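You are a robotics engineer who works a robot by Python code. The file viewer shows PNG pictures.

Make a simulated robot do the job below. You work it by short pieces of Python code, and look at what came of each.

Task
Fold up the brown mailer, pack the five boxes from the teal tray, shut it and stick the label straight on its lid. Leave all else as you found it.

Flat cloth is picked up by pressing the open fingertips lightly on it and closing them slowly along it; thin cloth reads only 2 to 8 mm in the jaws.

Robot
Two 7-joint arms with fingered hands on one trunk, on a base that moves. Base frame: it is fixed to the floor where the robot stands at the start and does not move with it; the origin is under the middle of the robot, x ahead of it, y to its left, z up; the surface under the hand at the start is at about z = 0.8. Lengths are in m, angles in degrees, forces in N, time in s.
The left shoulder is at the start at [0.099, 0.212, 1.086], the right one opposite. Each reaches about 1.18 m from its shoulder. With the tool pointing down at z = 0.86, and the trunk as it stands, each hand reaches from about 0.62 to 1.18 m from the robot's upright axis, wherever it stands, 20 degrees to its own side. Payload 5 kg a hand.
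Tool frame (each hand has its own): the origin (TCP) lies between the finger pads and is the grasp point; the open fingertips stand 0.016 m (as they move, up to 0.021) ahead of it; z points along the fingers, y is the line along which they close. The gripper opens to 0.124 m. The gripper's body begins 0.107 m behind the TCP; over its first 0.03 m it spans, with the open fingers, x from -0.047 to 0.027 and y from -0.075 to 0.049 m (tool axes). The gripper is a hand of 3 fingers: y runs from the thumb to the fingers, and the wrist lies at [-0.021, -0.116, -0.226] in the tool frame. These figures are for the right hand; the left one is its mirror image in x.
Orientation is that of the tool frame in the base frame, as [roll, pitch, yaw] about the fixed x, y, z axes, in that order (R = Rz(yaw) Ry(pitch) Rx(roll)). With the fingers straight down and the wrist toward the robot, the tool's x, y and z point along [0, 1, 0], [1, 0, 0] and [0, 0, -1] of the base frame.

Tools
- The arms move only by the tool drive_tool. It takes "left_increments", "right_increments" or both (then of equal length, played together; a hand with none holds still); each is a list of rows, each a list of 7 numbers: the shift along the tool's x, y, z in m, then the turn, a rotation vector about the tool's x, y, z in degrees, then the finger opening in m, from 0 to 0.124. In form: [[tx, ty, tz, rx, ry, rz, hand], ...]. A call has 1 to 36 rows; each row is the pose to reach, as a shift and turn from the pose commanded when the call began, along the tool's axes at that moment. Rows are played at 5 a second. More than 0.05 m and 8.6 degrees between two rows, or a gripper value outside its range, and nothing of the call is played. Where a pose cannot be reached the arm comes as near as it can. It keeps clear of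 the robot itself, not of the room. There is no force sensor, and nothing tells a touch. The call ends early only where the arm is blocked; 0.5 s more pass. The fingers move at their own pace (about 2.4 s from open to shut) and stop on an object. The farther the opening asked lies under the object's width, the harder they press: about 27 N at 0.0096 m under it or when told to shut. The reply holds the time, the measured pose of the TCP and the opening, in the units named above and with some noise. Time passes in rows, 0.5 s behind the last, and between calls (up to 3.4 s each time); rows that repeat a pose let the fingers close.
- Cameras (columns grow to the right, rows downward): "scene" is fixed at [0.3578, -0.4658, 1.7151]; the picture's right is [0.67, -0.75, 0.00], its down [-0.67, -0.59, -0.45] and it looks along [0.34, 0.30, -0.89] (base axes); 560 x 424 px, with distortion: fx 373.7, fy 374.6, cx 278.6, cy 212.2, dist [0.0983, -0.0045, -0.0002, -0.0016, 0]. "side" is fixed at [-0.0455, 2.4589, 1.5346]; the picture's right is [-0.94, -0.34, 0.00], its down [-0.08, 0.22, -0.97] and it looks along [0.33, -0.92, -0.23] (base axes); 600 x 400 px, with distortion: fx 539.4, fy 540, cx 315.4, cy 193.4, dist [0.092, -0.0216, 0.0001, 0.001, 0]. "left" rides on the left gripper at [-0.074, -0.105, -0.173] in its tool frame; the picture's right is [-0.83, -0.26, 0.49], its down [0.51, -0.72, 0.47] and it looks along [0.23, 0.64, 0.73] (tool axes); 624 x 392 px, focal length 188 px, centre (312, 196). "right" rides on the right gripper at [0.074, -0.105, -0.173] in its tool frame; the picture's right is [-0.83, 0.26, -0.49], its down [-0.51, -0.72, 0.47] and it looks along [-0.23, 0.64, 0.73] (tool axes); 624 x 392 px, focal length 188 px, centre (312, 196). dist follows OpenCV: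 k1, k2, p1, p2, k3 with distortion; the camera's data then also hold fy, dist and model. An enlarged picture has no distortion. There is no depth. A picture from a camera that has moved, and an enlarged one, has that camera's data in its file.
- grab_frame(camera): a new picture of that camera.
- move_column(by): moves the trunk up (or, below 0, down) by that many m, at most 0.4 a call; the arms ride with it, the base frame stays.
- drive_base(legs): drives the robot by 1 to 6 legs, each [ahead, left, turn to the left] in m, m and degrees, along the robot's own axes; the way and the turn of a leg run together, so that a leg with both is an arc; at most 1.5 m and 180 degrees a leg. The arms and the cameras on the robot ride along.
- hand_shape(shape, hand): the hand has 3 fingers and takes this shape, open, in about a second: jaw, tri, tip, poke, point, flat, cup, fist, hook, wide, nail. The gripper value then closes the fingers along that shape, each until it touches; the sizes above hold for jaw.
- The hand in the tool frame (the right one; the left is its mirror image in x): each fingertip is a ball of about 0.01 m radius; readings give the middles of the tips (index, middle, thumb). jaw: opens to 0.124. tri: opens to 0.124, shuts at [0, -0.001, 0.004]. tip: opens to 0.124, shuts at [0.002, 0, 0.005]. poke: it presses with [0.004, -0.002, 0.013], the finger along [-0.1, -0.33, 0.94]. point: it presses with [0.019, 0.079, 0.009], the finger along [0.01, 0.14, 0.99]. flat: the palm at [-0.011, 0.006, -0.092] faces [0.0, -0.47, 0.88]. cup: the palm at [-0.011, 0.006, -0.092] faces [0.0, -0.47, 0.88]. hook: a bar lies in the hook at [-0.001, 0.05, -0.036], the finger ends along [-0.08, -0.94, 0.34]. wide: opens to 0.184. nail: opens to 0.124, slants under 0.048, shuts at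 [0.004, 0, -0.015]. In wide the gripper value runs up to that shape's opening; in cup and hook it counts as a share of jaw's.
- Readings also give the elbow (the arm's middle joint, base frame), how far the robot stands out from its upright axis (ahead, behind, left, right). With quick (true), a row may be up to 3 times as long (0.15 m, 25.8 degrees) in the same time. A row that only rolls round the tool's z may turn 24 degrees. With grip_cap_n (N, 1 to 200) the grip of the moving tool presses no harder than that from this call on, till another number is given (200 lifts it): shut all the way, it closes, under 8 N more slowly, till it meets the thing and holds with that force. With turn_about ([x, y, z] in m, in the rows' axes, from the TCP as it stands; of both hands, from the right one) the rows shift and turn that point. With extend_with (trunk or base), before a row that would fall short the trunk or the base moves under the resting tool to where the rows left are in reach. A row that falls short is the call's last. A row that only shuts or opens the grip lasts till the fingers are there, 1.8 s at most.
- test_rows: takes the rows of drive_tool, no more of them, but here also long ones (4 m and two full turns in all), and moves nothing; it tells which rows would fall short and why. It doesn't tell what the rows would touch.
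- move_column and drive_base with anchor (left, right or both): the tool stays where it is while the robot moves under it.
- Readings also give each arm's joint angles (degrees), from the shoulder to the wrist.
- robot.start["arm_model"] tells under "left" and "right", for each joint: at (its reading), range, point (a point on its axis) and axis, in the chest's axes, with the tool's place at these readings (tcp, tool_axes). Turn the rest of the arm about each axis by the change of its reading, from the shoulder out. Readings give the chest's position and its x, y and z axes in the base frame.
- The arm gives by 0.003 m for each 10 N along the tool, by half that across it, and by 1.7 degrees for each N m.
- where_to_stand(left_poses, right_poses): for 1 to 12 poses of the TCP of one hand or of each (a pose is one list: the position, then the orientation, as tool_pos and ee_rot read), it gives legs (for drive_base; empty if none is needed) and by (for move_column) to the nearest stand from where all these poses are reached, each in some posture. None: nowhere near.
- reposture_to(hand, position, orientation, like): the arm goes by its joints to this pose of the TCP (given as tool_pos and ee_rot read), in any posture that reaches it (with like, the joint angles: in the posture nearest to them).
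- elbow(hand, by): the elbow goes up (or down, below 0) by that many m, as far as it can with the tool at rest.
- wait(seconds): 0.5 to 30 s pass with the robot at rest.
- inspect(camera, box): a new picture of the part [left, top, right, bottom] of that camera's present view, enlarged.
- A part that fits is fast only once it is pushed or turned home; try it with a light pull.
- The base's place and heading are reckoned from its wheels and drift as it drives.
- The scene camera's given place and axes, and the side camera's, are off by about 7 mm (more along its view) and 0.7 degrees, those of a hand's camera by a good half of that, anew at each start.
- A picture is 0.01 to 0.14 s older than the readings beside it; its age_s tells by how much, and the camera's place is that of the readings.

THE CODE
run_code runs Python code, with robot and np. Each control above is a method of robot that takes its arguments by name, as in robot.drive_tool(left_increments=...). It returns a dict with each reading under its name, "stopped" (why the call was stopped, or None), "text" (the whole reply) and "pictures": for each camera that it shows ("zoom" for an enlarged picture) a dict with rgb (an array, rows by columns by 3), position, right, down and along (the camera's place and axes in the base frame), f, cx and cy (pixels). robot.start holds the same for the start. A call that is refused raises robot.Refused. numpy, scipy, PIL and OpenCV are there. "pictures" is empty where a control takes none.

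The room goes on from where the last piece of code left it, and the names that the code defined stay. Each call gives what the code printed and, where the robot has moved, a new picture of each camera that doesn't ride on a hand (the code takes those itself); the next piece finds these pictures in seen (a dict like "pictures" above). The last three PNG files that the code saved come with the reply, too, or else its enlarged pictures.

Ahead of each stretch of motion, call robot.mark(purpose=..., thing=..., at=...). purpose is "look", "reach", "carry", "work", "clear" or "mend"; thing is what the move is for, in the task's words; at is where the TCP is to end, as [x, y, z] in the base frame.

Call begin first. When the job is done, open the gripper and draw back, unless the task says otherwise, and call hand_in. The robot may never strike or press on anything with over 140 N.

Request:
begin()

```text
The code runs in /workdir/runs/start0.
time_s: 0.0
left_tool_pos: [0.7193, 0.3046, 0.9655]
left_ee_rot: [179.9, -0.1, 90.1]
left_width: 0.1238
left_shape: jaw
left_fingertips: [[-0.0101, 0.0711, 0.004], [0.015, 0.0706, 0.0046], [0.0002, -0.0726, 0.0024]]
left_joint angles: [83.4, 44.0, -16.6, 119.2, 48.2, -108.9, 33.2]
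left_elbow: [0.3811, 0.5345, 0.8738]
right_tool_pos: [0.6409, -0.2653, 0.9863]
right_ee_rot: [-180.0, -0.1, 90.0]
right_width: 0.1236
right_shape: jaw
right_fingertips: [[0.0082, 0.0713, 0.0047], [-0.0162, 0.0708, 0.0051], [-0.0004, -0.0721, 0.0019]]
right_joint angles: [94.0, 58.4, -32.4, 130.7, -117.8, 103.0, -128.0]
right_elbow: [0.3432, -0.6087, 0.9691]
trunk travel left (down, up): [-0.275, 0.288]
robot x, y, heading: [0.0012, -0.0017, 0.0]
stands out: [0.815, 0.297, 0.632, 0.703]
chest position: [0.0827, -0.0005, 1.0985]
chest axes: [[0.8074, 0.0, -0.59], [0.0, 1.0, 0.0], [0.59, 0.0, 0.8074]]
at 0 s; pictures: scene, side
```

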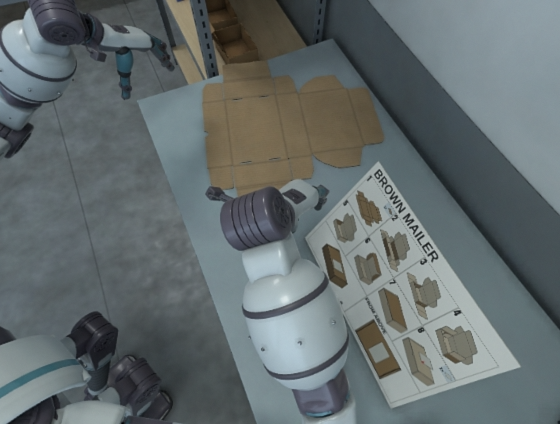

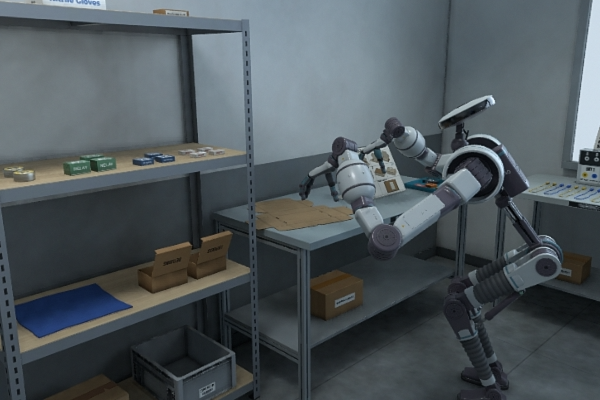

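```python
from PIL import Image
import cv2, json
print(robot.start.keys())
print(robot.start['arm_model'])
def save(p,name,scale=1):
    im=Image.fromarray(p['rgb'])
    if scale!=1: im=im.resize((int(im.width*scale),int(im.height*scale)),Image.LANCZOS)
    im.save(name)
r=robot.inspect(camera='scene',box=[295,150,535,420]); print(r['text']); save(r['pictures']['zoom'],'a.png')
r=robot.grab_frame(camera='left'); save(r['pictures']['left'],'b.png',2);print({k:v for k,v in r['pictures']['left'].items() if k!='rgb'})
r=robot.grab_frame(camera='right'); save(r['pictures']['right'],'c.png',2)
```

```text
dict_keys(['stopped', 'text', 'time_s', 'left_tool_pos', 'left_ee_rot', 'left_width', 'left_shape', 'left_fingertips', 'left_joint angles', 'left_elbow', 'right_tool_pos', 'right_ee_rot', 'right_width', 'right_shape', 'right_fingertips', 'right_joint angles', 'right_elbow', 'trunk travel left (down, up)', 'robot x, y, heading', 'stands out', 'chest position', 'chest axes', 'pictures', 'arm_model'])
{'left': {'at': [83.36, 43.97, -16.57, 119.22, 48.22, -108.92, 33.23], 'range': [[-66.0, 170.0], [-23.0, 147.0], [-147.0, 147.0], [2.0, 144.0], [-164.0, 164.0], [-115.0, 115.0], [-172.0, 172.0]], 'point': [[0.02, 0.1279, 0.0], [0.02, 0.2117, 0.0], [0.1226, 0.3114, -0.0119], [0.373, 0.5365, -0.0064], [0.3894, 0.4815, 0.1276], [0.3652, 0.3259, 0.3833], [0.4179, 0.3259, 0.3673]], 'axis': [[0.0, -1.0, 0.0], [0.1156, 0.0, 0.9933], [-0.7149, -0.6943, 0.0832], [0.628, -0.6898, -0.3602], [0.0806, 0.518, -0.8516], [-0.1587, -0.8368, -0.524], [-0.957, -0.0002, 0.2901]], 'slides': [False, False, False, False, False, False, False], 'tcp': [0.5918, 0.3046, 0.2695], 'tool_axes': [[-0.0003, 1.0, -0.0005], [0.8076, 0.0006, 0.5897], [0.5897, -0.0002, -0.8076]]}, 'right': {'at': [94.03, 58.35, -32.4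, 130.69, -117.75, 102.96, -127.99], 'range': [[-66.0, 170.0], [-23.0, 147.0], [-147.0, 147.0], [2.0, 144.0], [-164.0, 164.0], [-115.0, 115.0], [-172.0, 172.0]], 'point': [[0.02, -0.128, 0.0], [0.02, -0.2117, 0.0], [0.0951, -0.3339, 0.0053], [0.2846, -0.6089, 0.049], [0.3023, -0.5169, 0.1608], [0.2899, -0.2863, 0.3527], [0.3426, -0.2863, 0.3367]], 'axis': [[0.0, -1.0, 0.0], [0.0703, 0.0, -0.9975], [0.5234, -0.8513, 0.0369], [-0.7547, -0.443, 0.4839], [-0.0412, 0.7682, 0.6389], [-0.2281, 0.6154, -0.7545], [0.9572, 0.0, -0.2893]], 'slides': [False, False, False, False, False, False, False], 'tcp': [0.5165, -0.2649, 0.239], 'tool_axes': [[-0.0001, 1.0, -0.0003], [0.8071, 0.0002, 0.5904], [0.5904, -0.0002, -0.8071]]}}
1.59 times; it has an f, cx and cy of its own
{'position': array([0.6146, 0.2281, 1.1402]), 'right': array([-0.2618, -0.8299, -0.4927]), 'down': array([-0.7218,  0.5072, -0.4708]), 'along': array([ 0.6406,  0.2324, -0.7318]), 'f': 187.8, 'cx': 312.0, 'cy': 196.0, 'age_s': 0.04}
at 0 s; pictures: a.png, b.png, c.png
```

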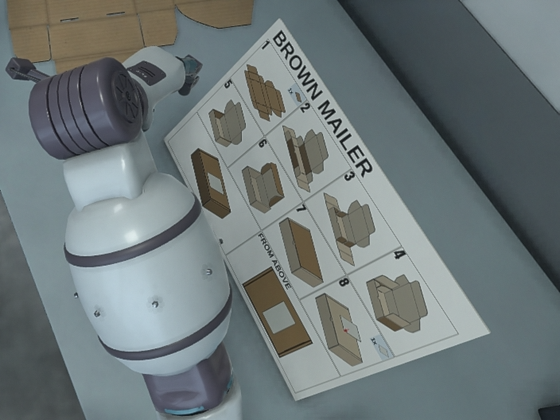

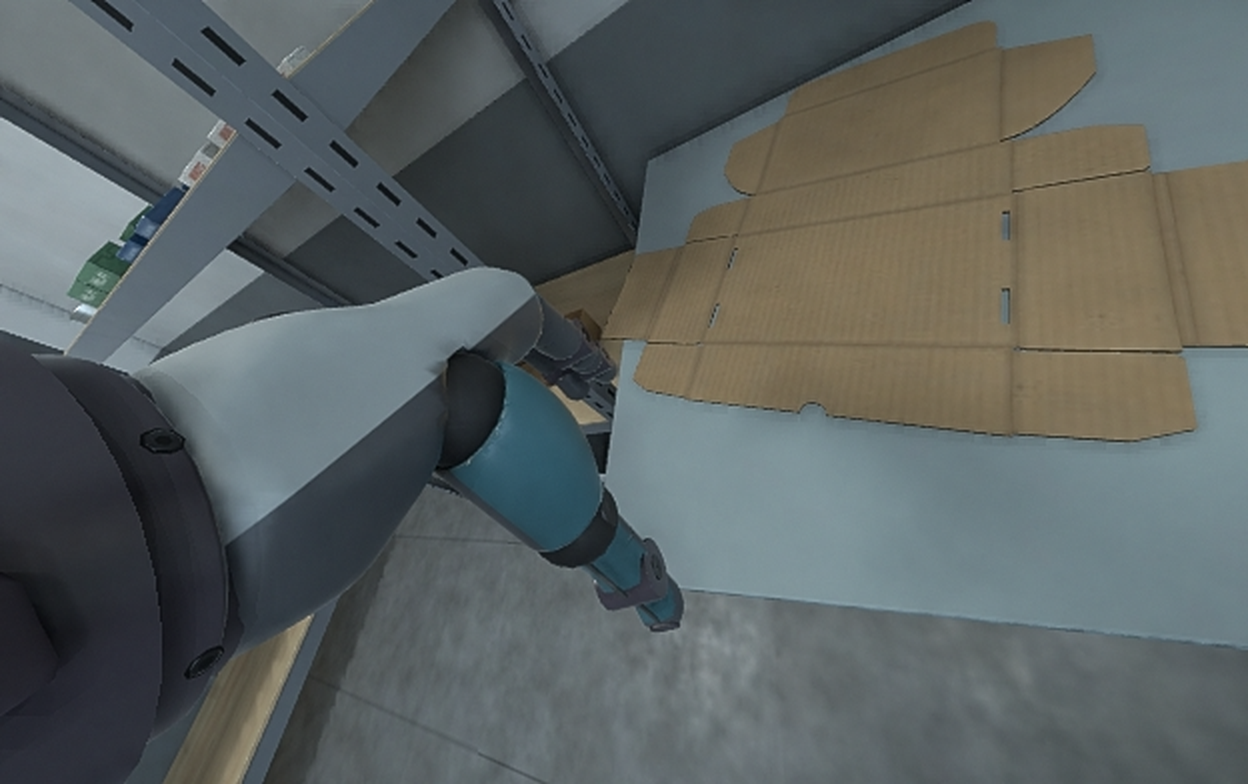

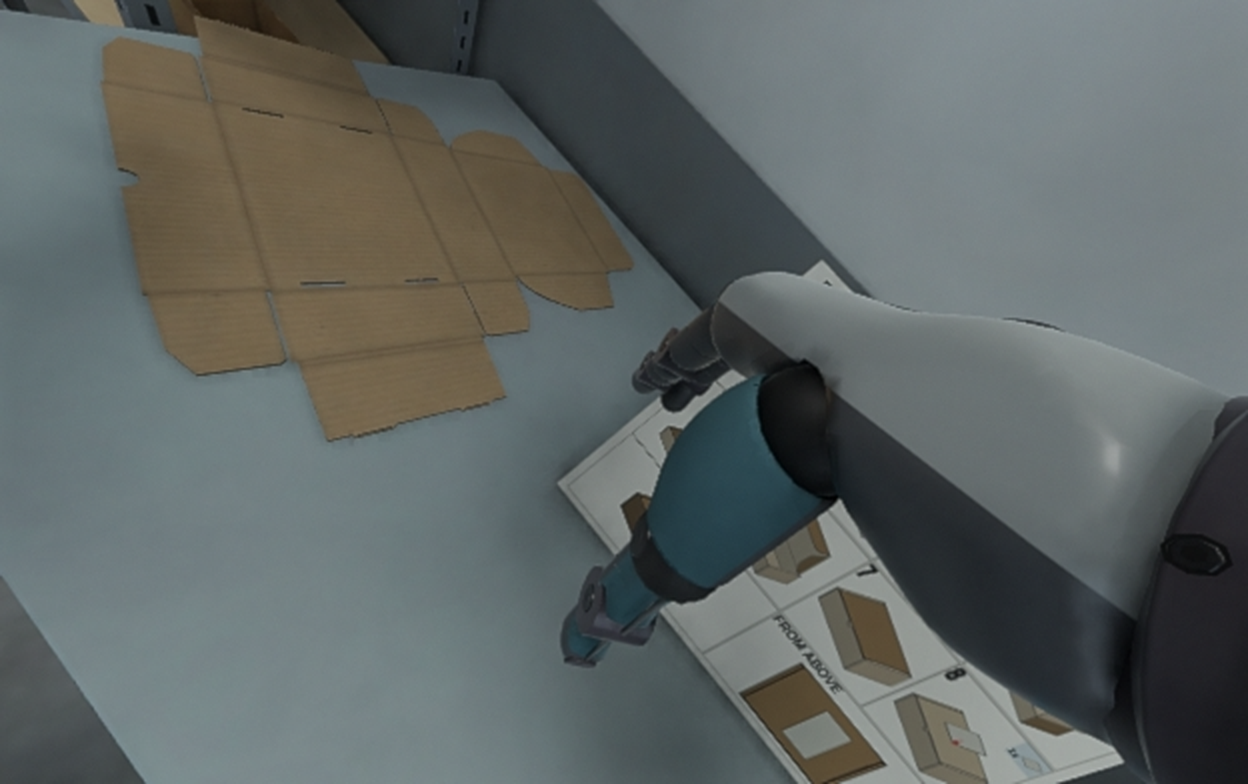

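```python
def zoom(cam,box,name=None,scale=1):
    r=robot.inspect(camera=cam,box=box); p=r['pictures']['zoom']
    if name: save(p,name,scale)
    return p
# rectify the board from multiple zooms
import itertools
def proj(p,P):
    P=np.atleast_2d(np.array(P,float)); d=P-p['position']
    x=d@p['right']/(d@p['along']); y=d@p['down']/(d@p['along'])
    if p.get('dist') is not None:
        k1,k2,p1,p2,k3=p['dist']; r2=x*x+y*y; c=1+k1*r2+k2*r2*r2+k3*r2**3
        x,y=x*c+2*p1*x*y+p2*(r2+2*x*x), y*c+p1*(r2+2*y*y)+2*p2*x*y
    return np.stack([p['f']*x+p['cx'],p.get('fy',p['f'])*y+p['cy']],1)
def ray(p,uv):
    uv=np.atleast_2d(np.array(uv,float))
    K=np.array([[p['f'],0,p['cx']],[0,p.get('fy',p['f']),p['cy']],[0,0,1]])
    D=np.array(p['dist'],float) if p.get('dist') is not None else np.zeros(5)
    n=cv2.undistortPoints(uv.reshape(-1,1,2),K,D).reshape(-1,2)
    d=n[:,:1]*p['right']+n[:,1:]*p['down']+p['along']
    return d/np.linalg.norm(d,axis=1,keepdims=True)
def onz(p,uv,z):
    d=ray(p,uv); t=(z-p['position'][2])/d[:,2]
    return p['position']+d*t[:,None]
S0=robot.start['pictures']['scene']; print({k:v for k,v in S0.items() if k!='rgb'})
p=zoom('scene',[320,160,420,260]);print({k:v for k,v in p.items() if k!='rgb'}, p['rgb'].shape)
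Image.fromarray(p['rgb']).rotate(55,expand=True,resample=Image.BICUBIC).resize((1100,1100)).save('a.png')
p=zoom('scene',[370,230,490,340])
Image.fromarray(p['rgb']).rotate(55,expand=True,resample=Image.BICUBIC).resize((1100,1100)).save('b.png')
p=zoom('scene',[345,295,490,405])
Image.fromarray(p['rgb']).rotate(55,expand=True,resample=Image.BICUBIC).resize((1100,1100)).save('c.png')
```

```text
{'position': array([ 0.3578, -0.4658,  1.7151]), 'right': array([ 0.6656, -0.7463,  0.    ]), 'down': array([-0.6658, -0.5938, -0.4518]), 'along': array([ 0.3372,  0.3007, -0.8921]), 'f': 373.7, 'cx': 278.6, 'cy': 212.2, 'fy': 374.6, 'dist': array([ 0.0983, -0.0045, -0.0002, -0.0016,  0.    ]), 'model': 'radial', 'age_s': 0.105}
{'position': array([ 0.3578, -0.4658,  1.7151]), 'right': array([ 0.6656, -0.7463,  0.    ]), 'down': array([-0.6658, -0.5938, -0.4518]), 'along': array([ 0.3372,  0.3007, -0.8921]), 'f': 1577.4, 'cx': -102.2, 'cy': 219.1, 'age_s': 0.105} (420, 560, 3)
at 0 s; pictures: a.png, b.png, c.png
```

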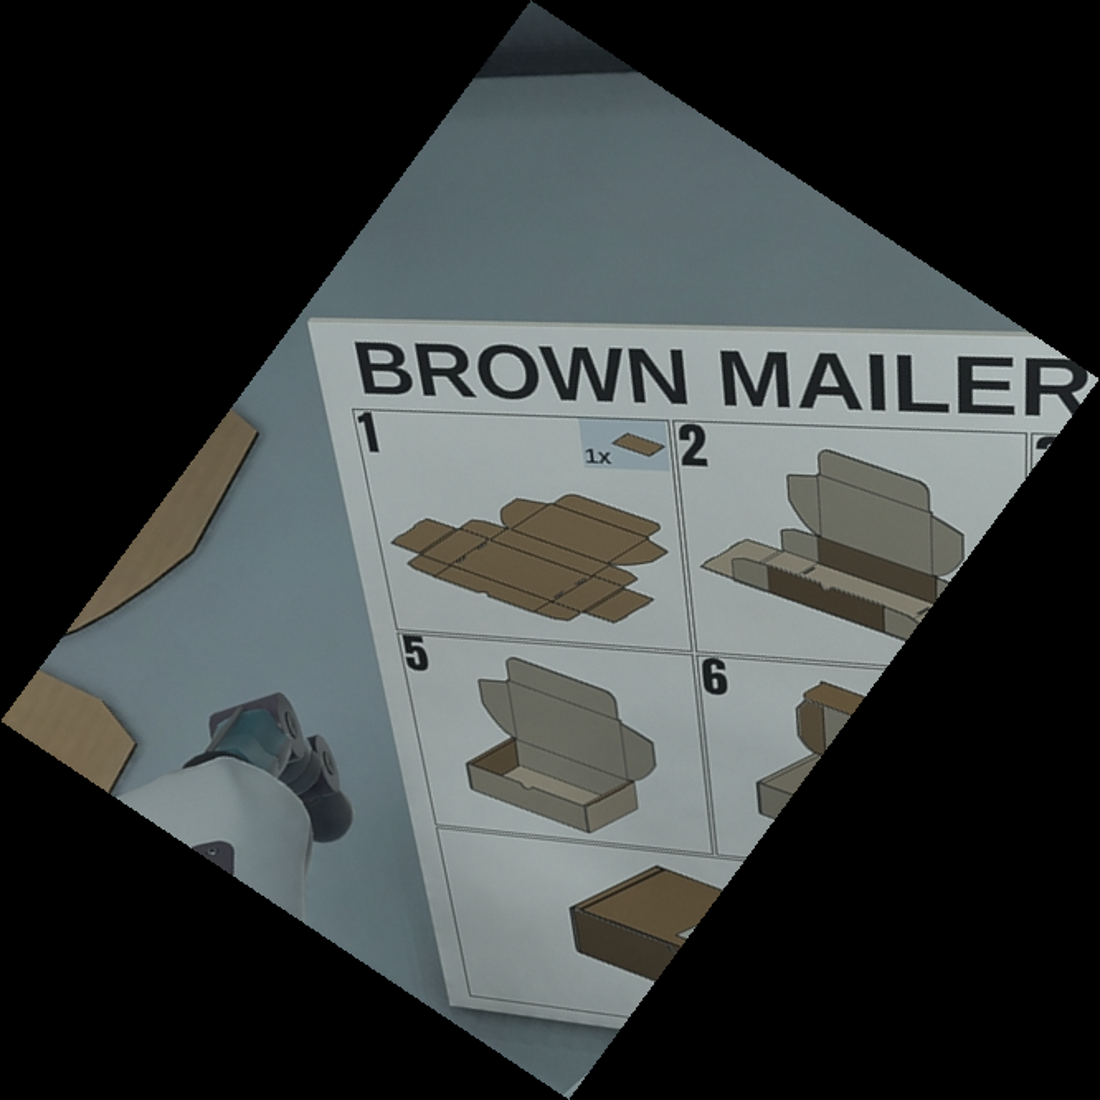

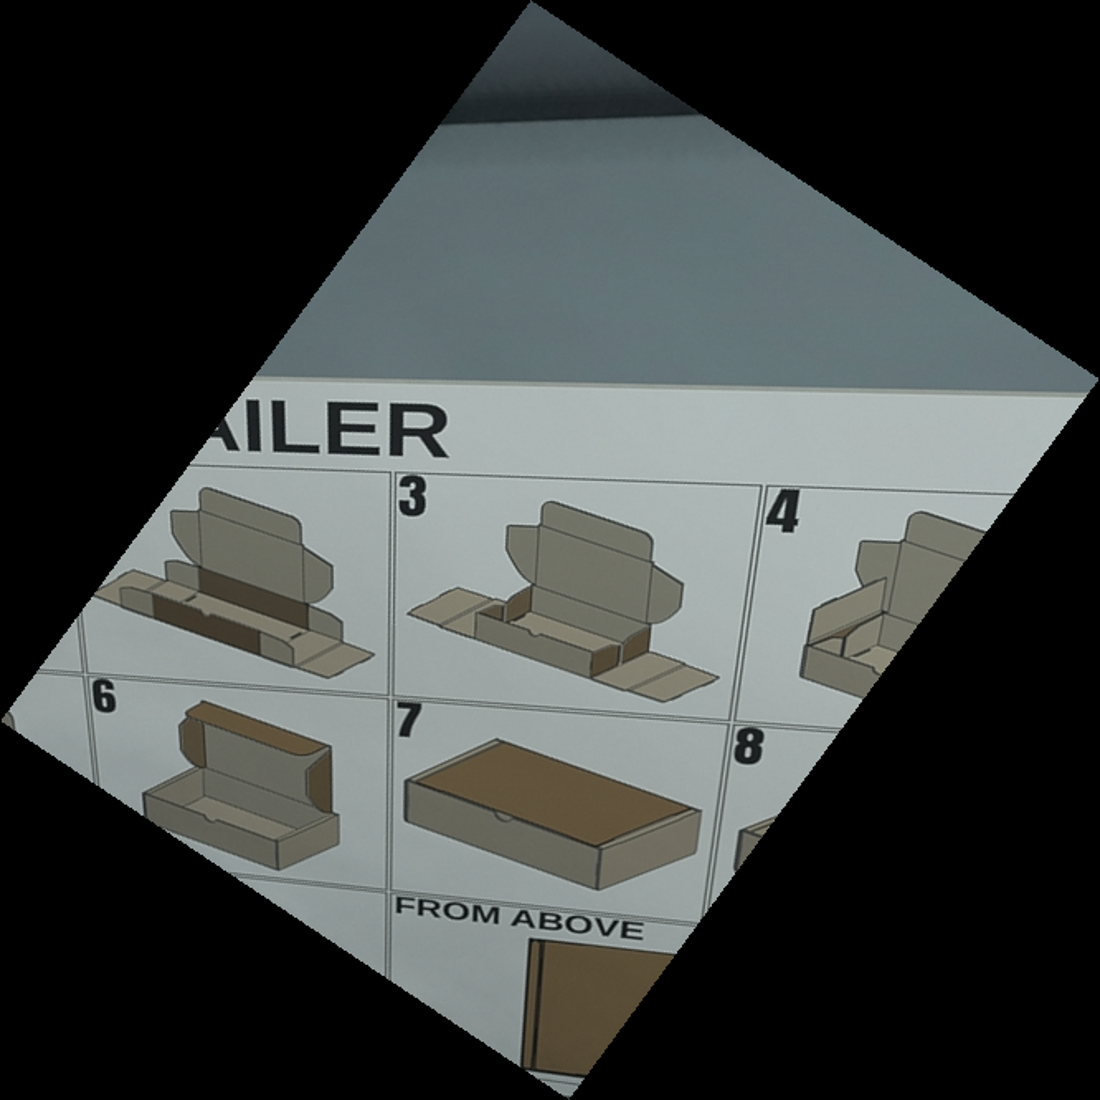

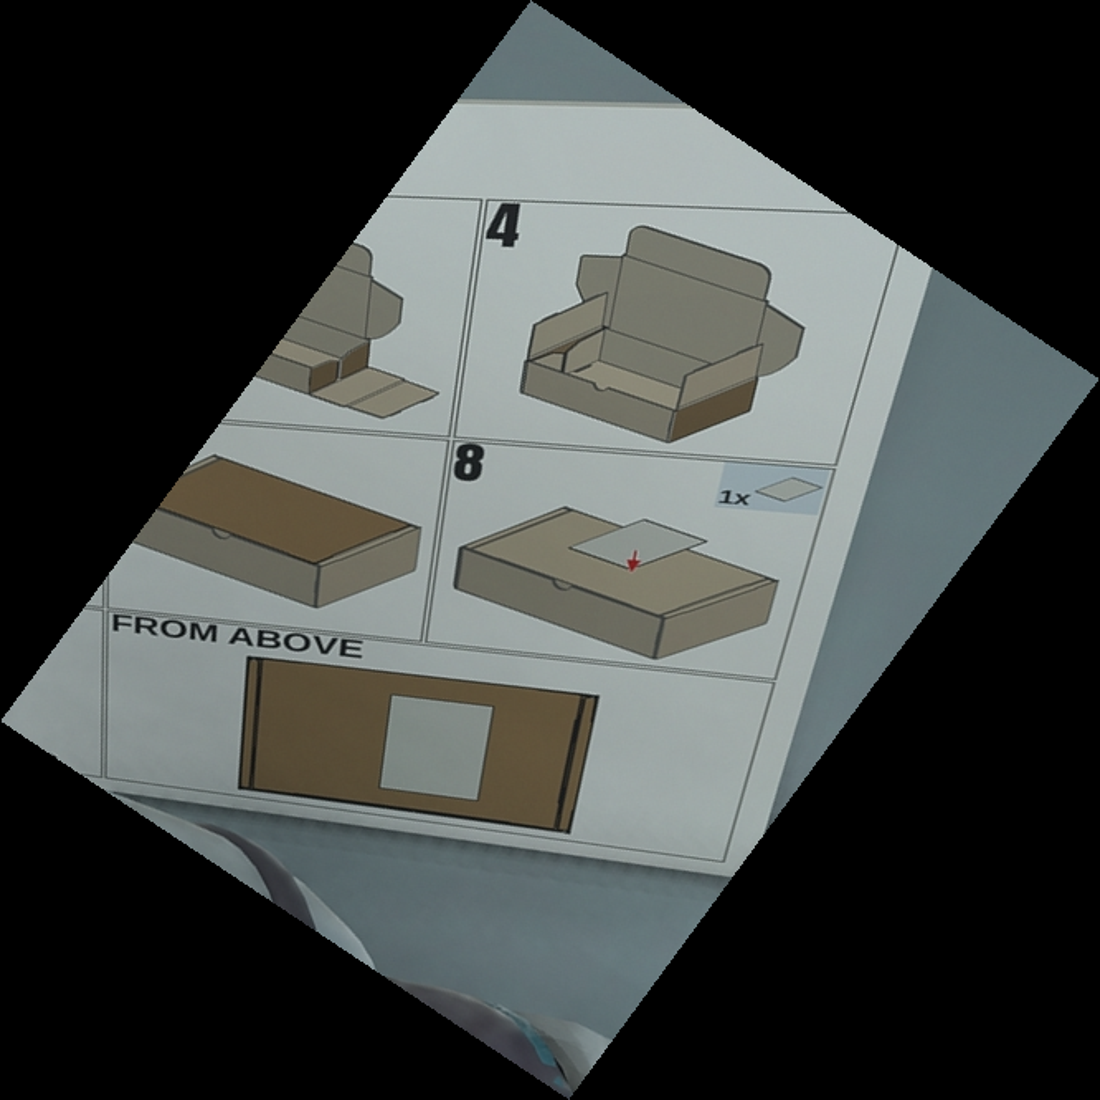

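```python
p=zoom('side',[370,140,470,210],'a.png',2)
p=zoom('side',[200,150,400,280],'b.png',2)
p=zoom('side',[490,130,600,300],'c.png',2)
```

```text
at 0 s; pictures: a.png, b.png, c.png
```

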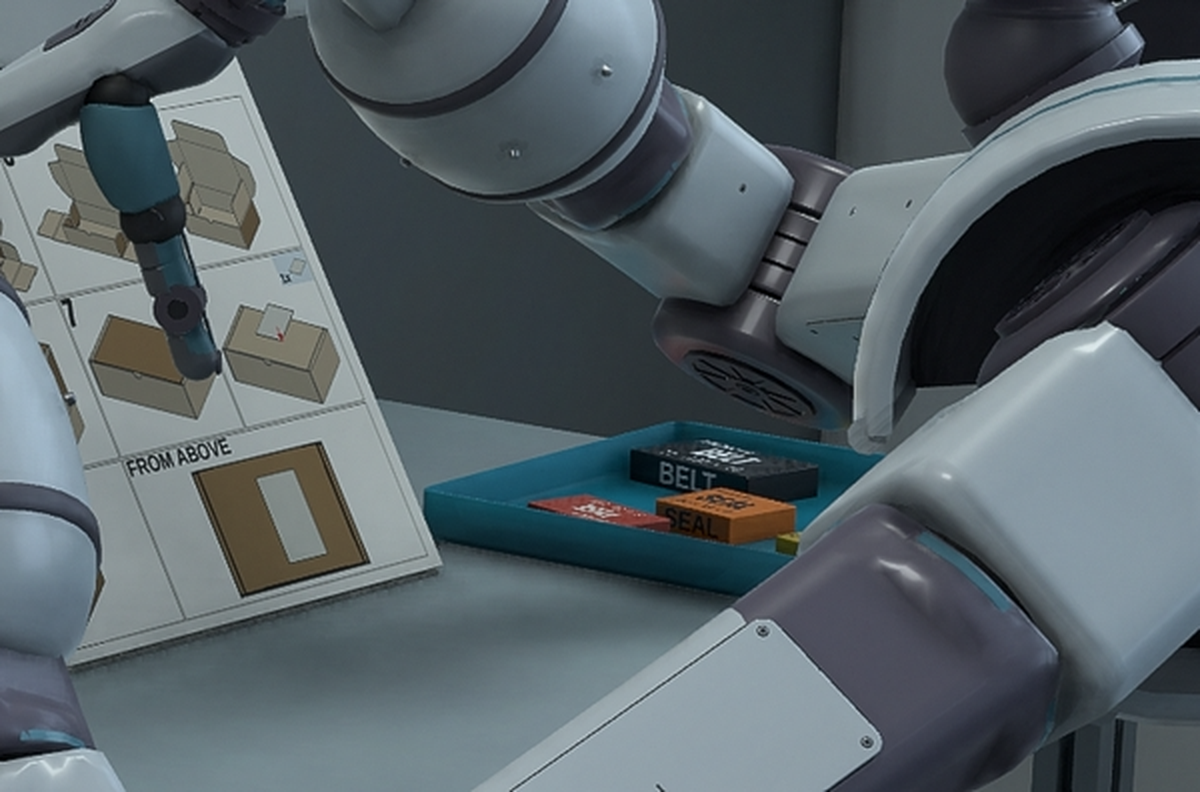

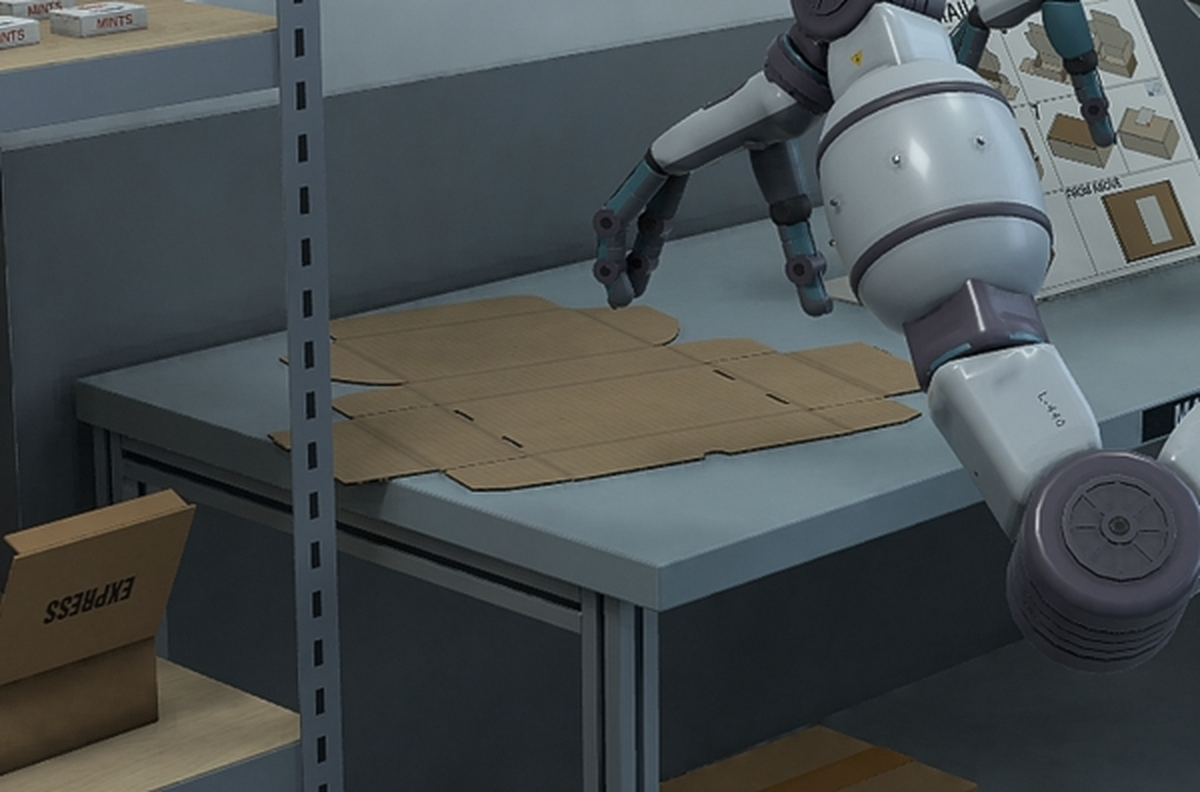

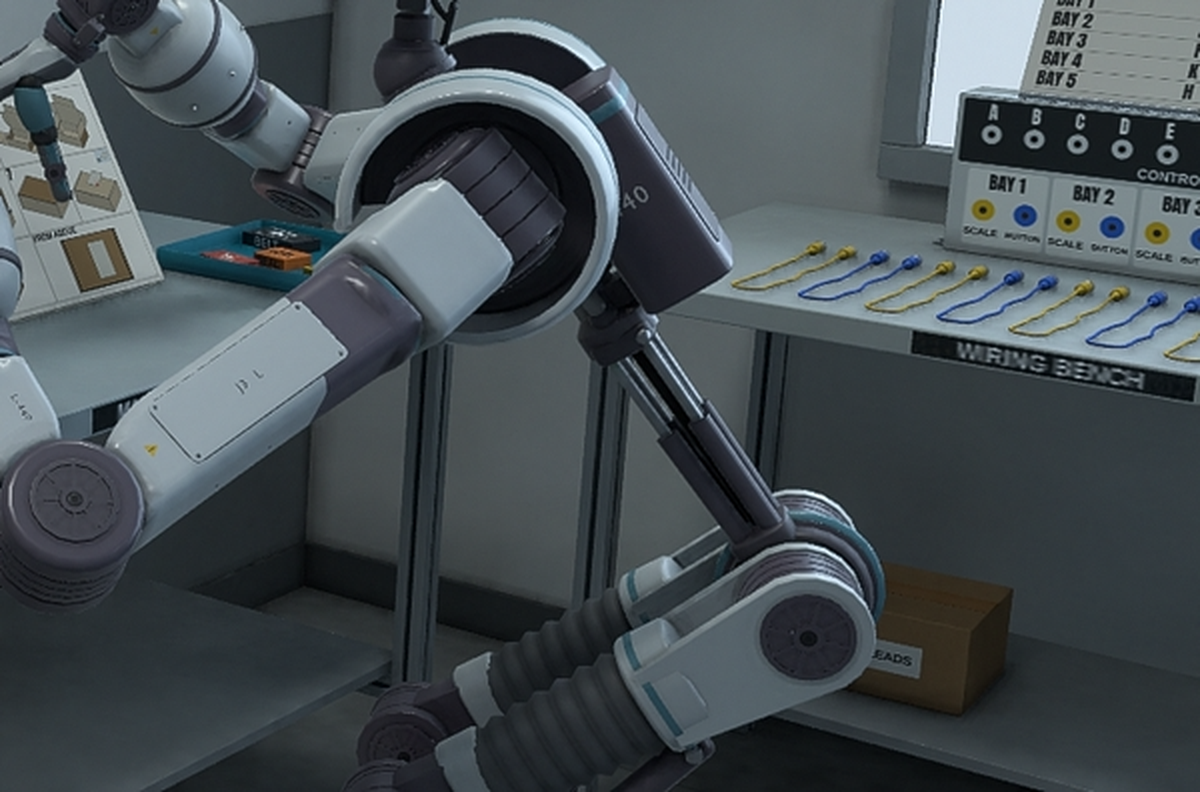

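```python
pz=zoom('scene',[190,50,400,210],'a.png',2.5)
print({k:v for k,v in pz.items() if k!='rgb'})
p=zoom('scene',[440,324,560,424],'b.png',1.5)
p=zoom('scene',[240,324,400,424],'c.png',1.5)
```

```text
{'position': array([ 0.3578, -0.4658,  1.7151]), 'right': array([ 0.6656, -0.7463,  0.    ]), 'down': array([-0.6658, -0.5938, -0.4518]), 'along': array([ 0.3372,  0.3007, -0.8921]), 'f': 1001.3, 'cx': 236.5, 'cy': 425.8, 'age_s': 0.105}
at 0 s; pictures: a.png, b.png, c.png
```

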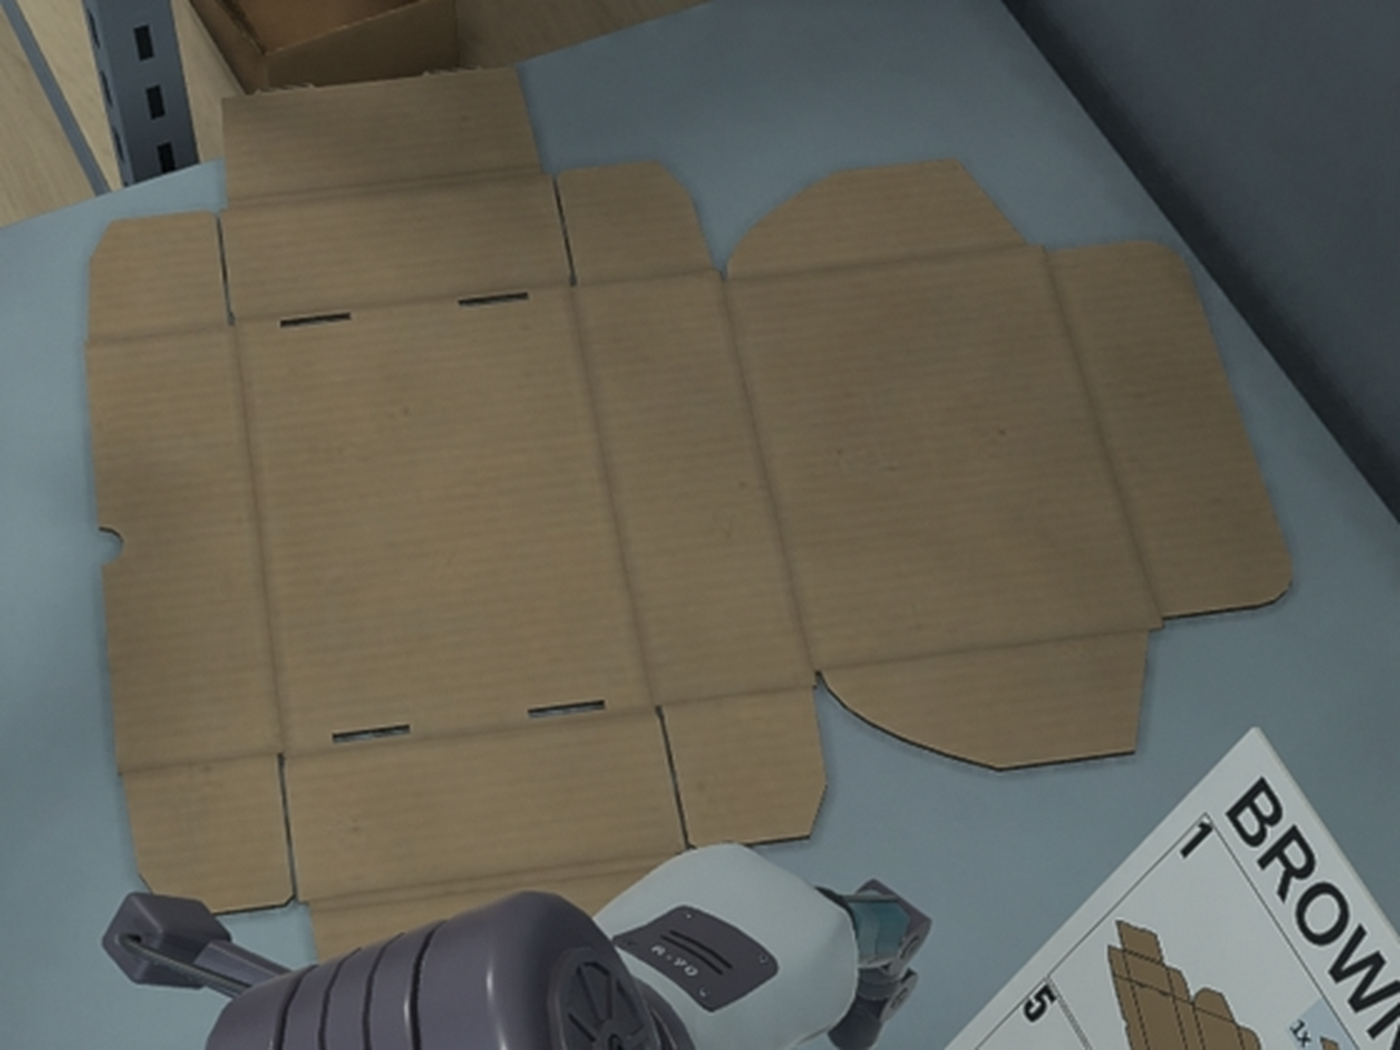

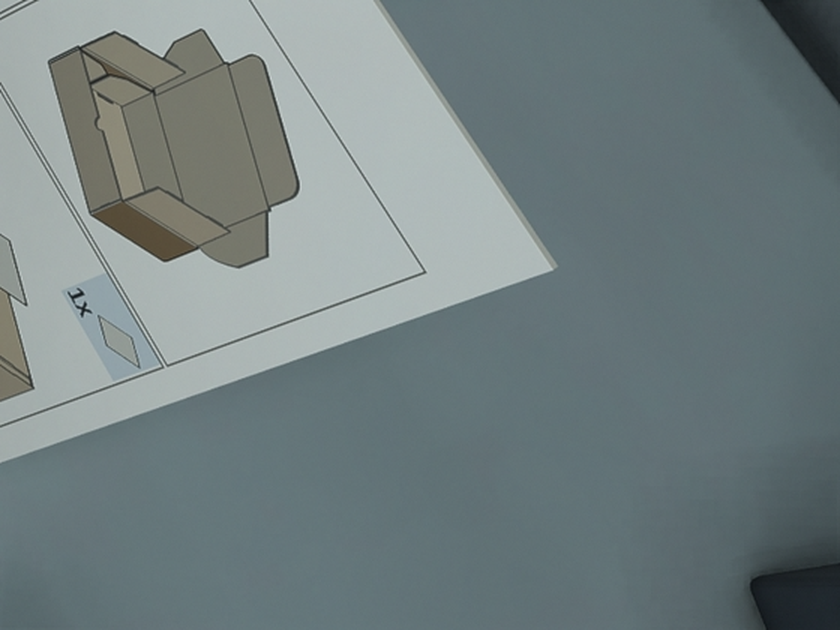

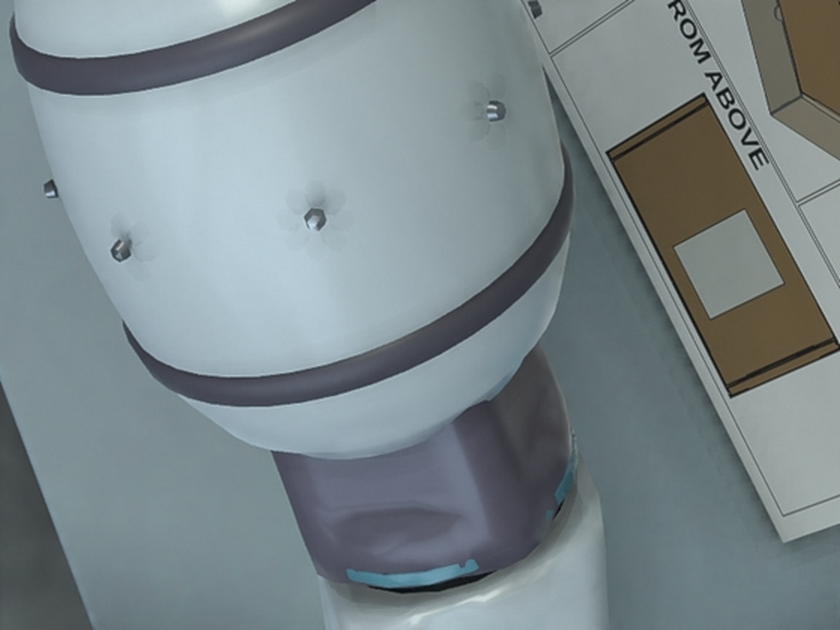

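```python
np.set_printoptions(precision=4,suppress=True,linewidth=150)
pts={'base FL':(233,323),'base BL':(574,285),'base BR':(657,706),'base FR':(281,754),
'front top L':(87,346),'front top R':(120,774),'back top L':(724,279),'back top R':(817,676),
'lid end L':(1045,246),'lid end R':(1163,627),'tuck L':(1185,255),'tuck R':(1293,585),
'sideL top F':(222,211),'sideL top B':(553,175),'innerL F':(223,99),'innerL B':(517,68),
'sideR top F':(298,902),'earFR tip':(215,913),'earBR tip':(808,837),'earBL tip':(660,161),'earFL tip':(110,219),
'slotL1a':(281,324),'slotL1b':(350,316),'slotL2a':(459,302),'slotL2b':(527,296),'slotR1a':(333,738),'slotR1b':(409,729),'slotR2a':(529,713),'slotR2b':(604,705),
'dustR a':(1000,768),'dustR b':(1135,751),'dustR c':(1147,631),'dustL a':(835,172),'dustL b':(958,159),'dustL c':(1026,244)}
for z in (0.803,):
  for k,v in pts.items():
    print(k,onz(pz,(np.array(v)+0.5)/2.5-0.5,z)[0])
for k,v in {'tab FL':(138,100),'tab BL':(333,39),'tab front':(256,424),'tab back':(560,350),'board BL':(305,238),'board BR':(392,407)}.items(): print(k,onz(S0,v,0.8)[0])
L0=robot.grab_frame(camera='left')['pictures']['left'];R0=robot.grab_frame(camera='right')['pictures']['right']
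def tri(obs):
    A=np.zeros((3,3));b=np.zeros(3);ls=[]
    for p,uv in obs:
        d=ray(p,uv)[0];M=np.eye(3)-np.outer(d,d);A+=M;b+=M@p['position'];ls.append((M,p['position']))
    X=np.linalg.solve(A,b);return X,[float(np.linalg.norm(M@(X-c))) for M,c in ls]
h=lambda uv,s:(np.array(uv)+0.5)/s-0.5
print(tri([(pz,h((281,754),2.5)),(L0,h((1017,349),2)),(R0,h((270,291),2))]))
print(tri([(pz,h((657,706),2.5)),(L0,h((1013,190),2)),(R0,h((464,286),2))]))
print(tri([(pz,h((233,323),2.5)),(L0,h((701,344),2)),(R0,h((211,101),2))]))
print(tri([(pz,h((574,285),2.5)),(L0,h((737,235),2)),(R0,h((391,134),2))]))
```

```text
base FL [0.8862 0.2366 0.803 ]
base BL [1.0133 0.1305 0.803 ]
base BR [ 0.854  -0.0617  0.803 ]
base FR [0.7258 0.044  0.803 ]
front top L [0.8295 0.2783 0.803 ]
front top R [0.672  0.0888 0.803 ]
back top L [1.0647 0.0787 0.803 ]
back top R [ 0.9133 -0.104   0.803 ]
lid end L [ 1.1857 -0.0246  0.803 ]
lid end R [ 1.0372 -0.2028  0.803 ]
tuck L [ 1.2265 -0.0792  0.803 ]
tuck R [ 1.0954 -0.2329  0.803 ]
sideL top F [0.9338 0.2927 0.803 ]
sideL top B [1.0606 0.187  0.803 ]
innerL F [0.9882 0.3474 0.803 ]
innerL B [1.1039 0.251  0.803 ]
sideR top F [ 0.6776 -0.0142  0.803 ]
earFR tip [0.6505 0.0081 0.803 ]
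earBR tip [ 0.8459 -0.1545  0.803 ]
earBL tip [1.1033 0.1535 0.803 ]
earFL tip [0.8933 0.3301 0.803 ]
slotL1a [0.9011 0.2189 0.803 ]
slotL1b [0.9268 0.1977 0.803 ]
slotL2a [0.9682 0.1646 0.803 ]
slotL2b [0.9929 0.1427 0.803 ]
slotR1a [0.7469 0.033  0.803 ]
slotR1b [0.7725 0.0114 0.803 ]
slotR2a [ 0.8137 -0.0221  0.803 ]
slotR2b [ 0.8388 -0.0439  0.803 ]
dustR a [ 0.9286 -0.1943  0.803 ]
dustR b [ 0.9749 -0.2328  0.803 ]
dustR c [ 1.0306 -0.1988  0.803 ]
dustL a [1.1557 0.0835 0.803 ]
dustL b [1.2036 0.0432 0.803 ]
dustL c [ 1.1806 -0.0169  0.803 ]
tab FL [0.7041 0.4361 0.8   ]
tab BL [1.334  0.1501 0.8   ]
tab front [ 0.3038 -0.4513  0.8   ]
tab back [ 0.8637 -0.8477  0.8   ]
board BL [ 0.6932 -0.2605  0.8   ]
board BR [ 0.5194 -0.6443  0.8   ]
(array([0.731 , 0.0376, 0.8088]), [0.008040399060670278, 0.008352291075478498, 0.0039646082076825444])
(array([ 0.857 , -0.0696,  0.8104]), [0.008301671125030054, 0.00897663697884437, 0.007574886095207492])
(array([0.8886, 0.2265, 0.8137]), [0.008459645231766974, 0.010532397801394852, 0.006484246502192153])
(array([1.0103, 0.12  , 0.817 ]), [0.006468859989604395, 0.00903196004379685, 0.006518947319080562])
at 0 s; pictures: none, as the robot has not moved
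```

```python
import time
t=time.time()
p=zoom('side',[240,190,305,235],'a.png',2); pS1=p
p=zoom('side',[290,190,365,240],'b.png',2); pS2=p
p=zoom('left',[300,150,430,230],'c.png',2); pL1=p
print(time.time()-t, pS1['f'],pS2['f'],pL1['f'])
```

```text
5.702987909317017 4757.4 4278.5 901.5
at 0 s; pictures: a.png, b.png, c.png
```

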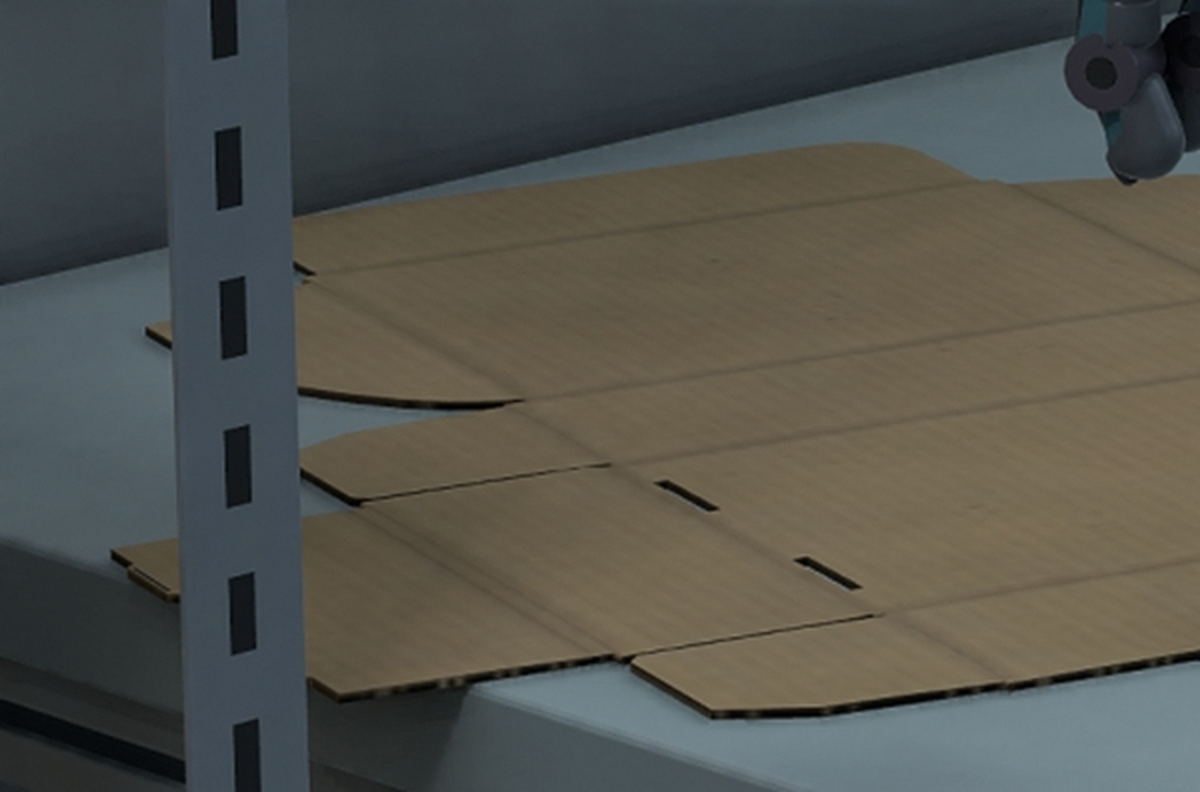

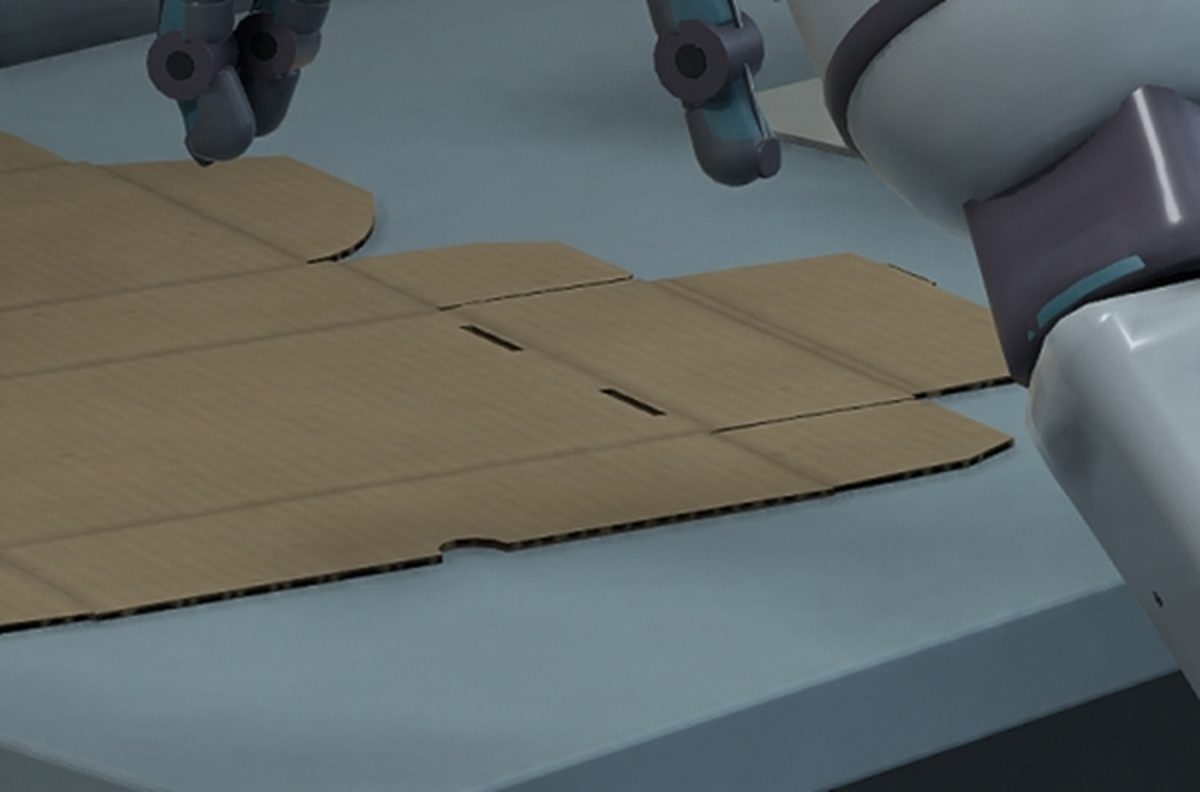

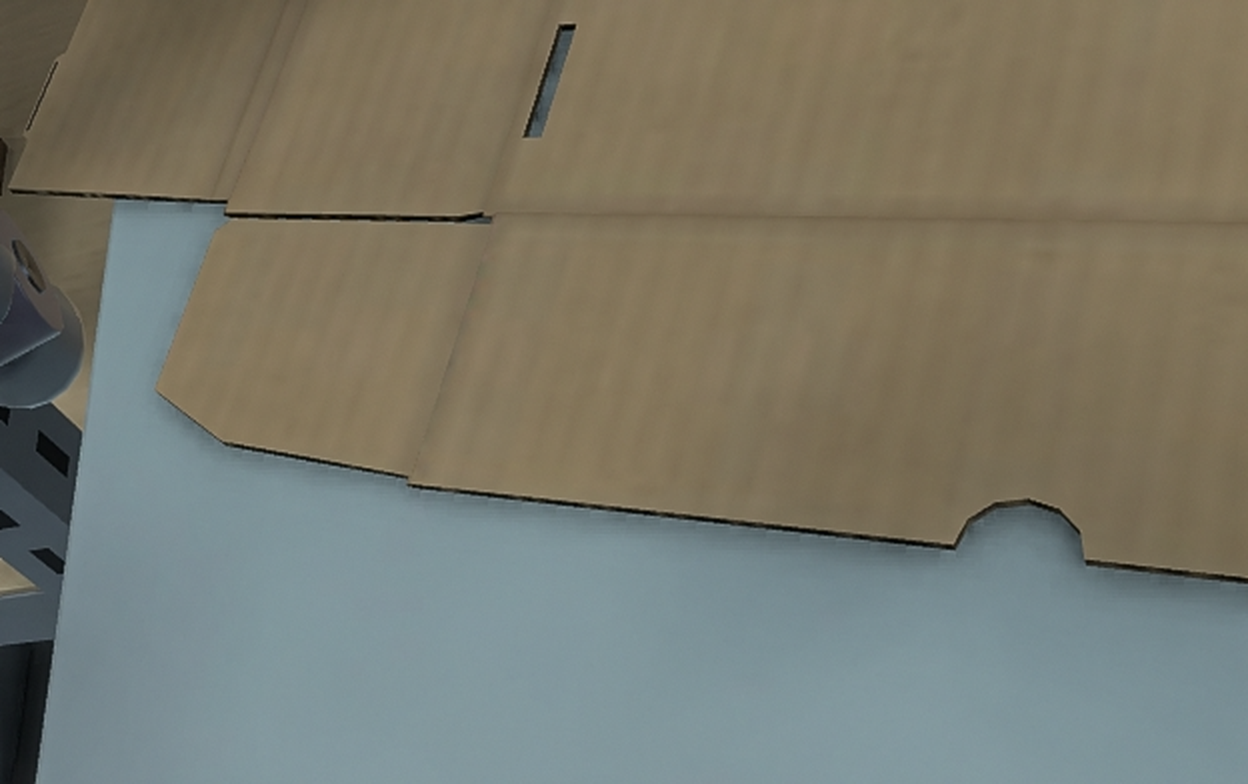

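```python
pL2=zoom('left',[300,0,624,230],'a.png',2.2)
pR2=zoom('right',[40,0,330,230],'b.png',2.2)
pS3=zoom('side',[205,185,365,255],'c.png',2.2)
```

```text
at 0 s; pictures: a.png, b.png, c.png
```

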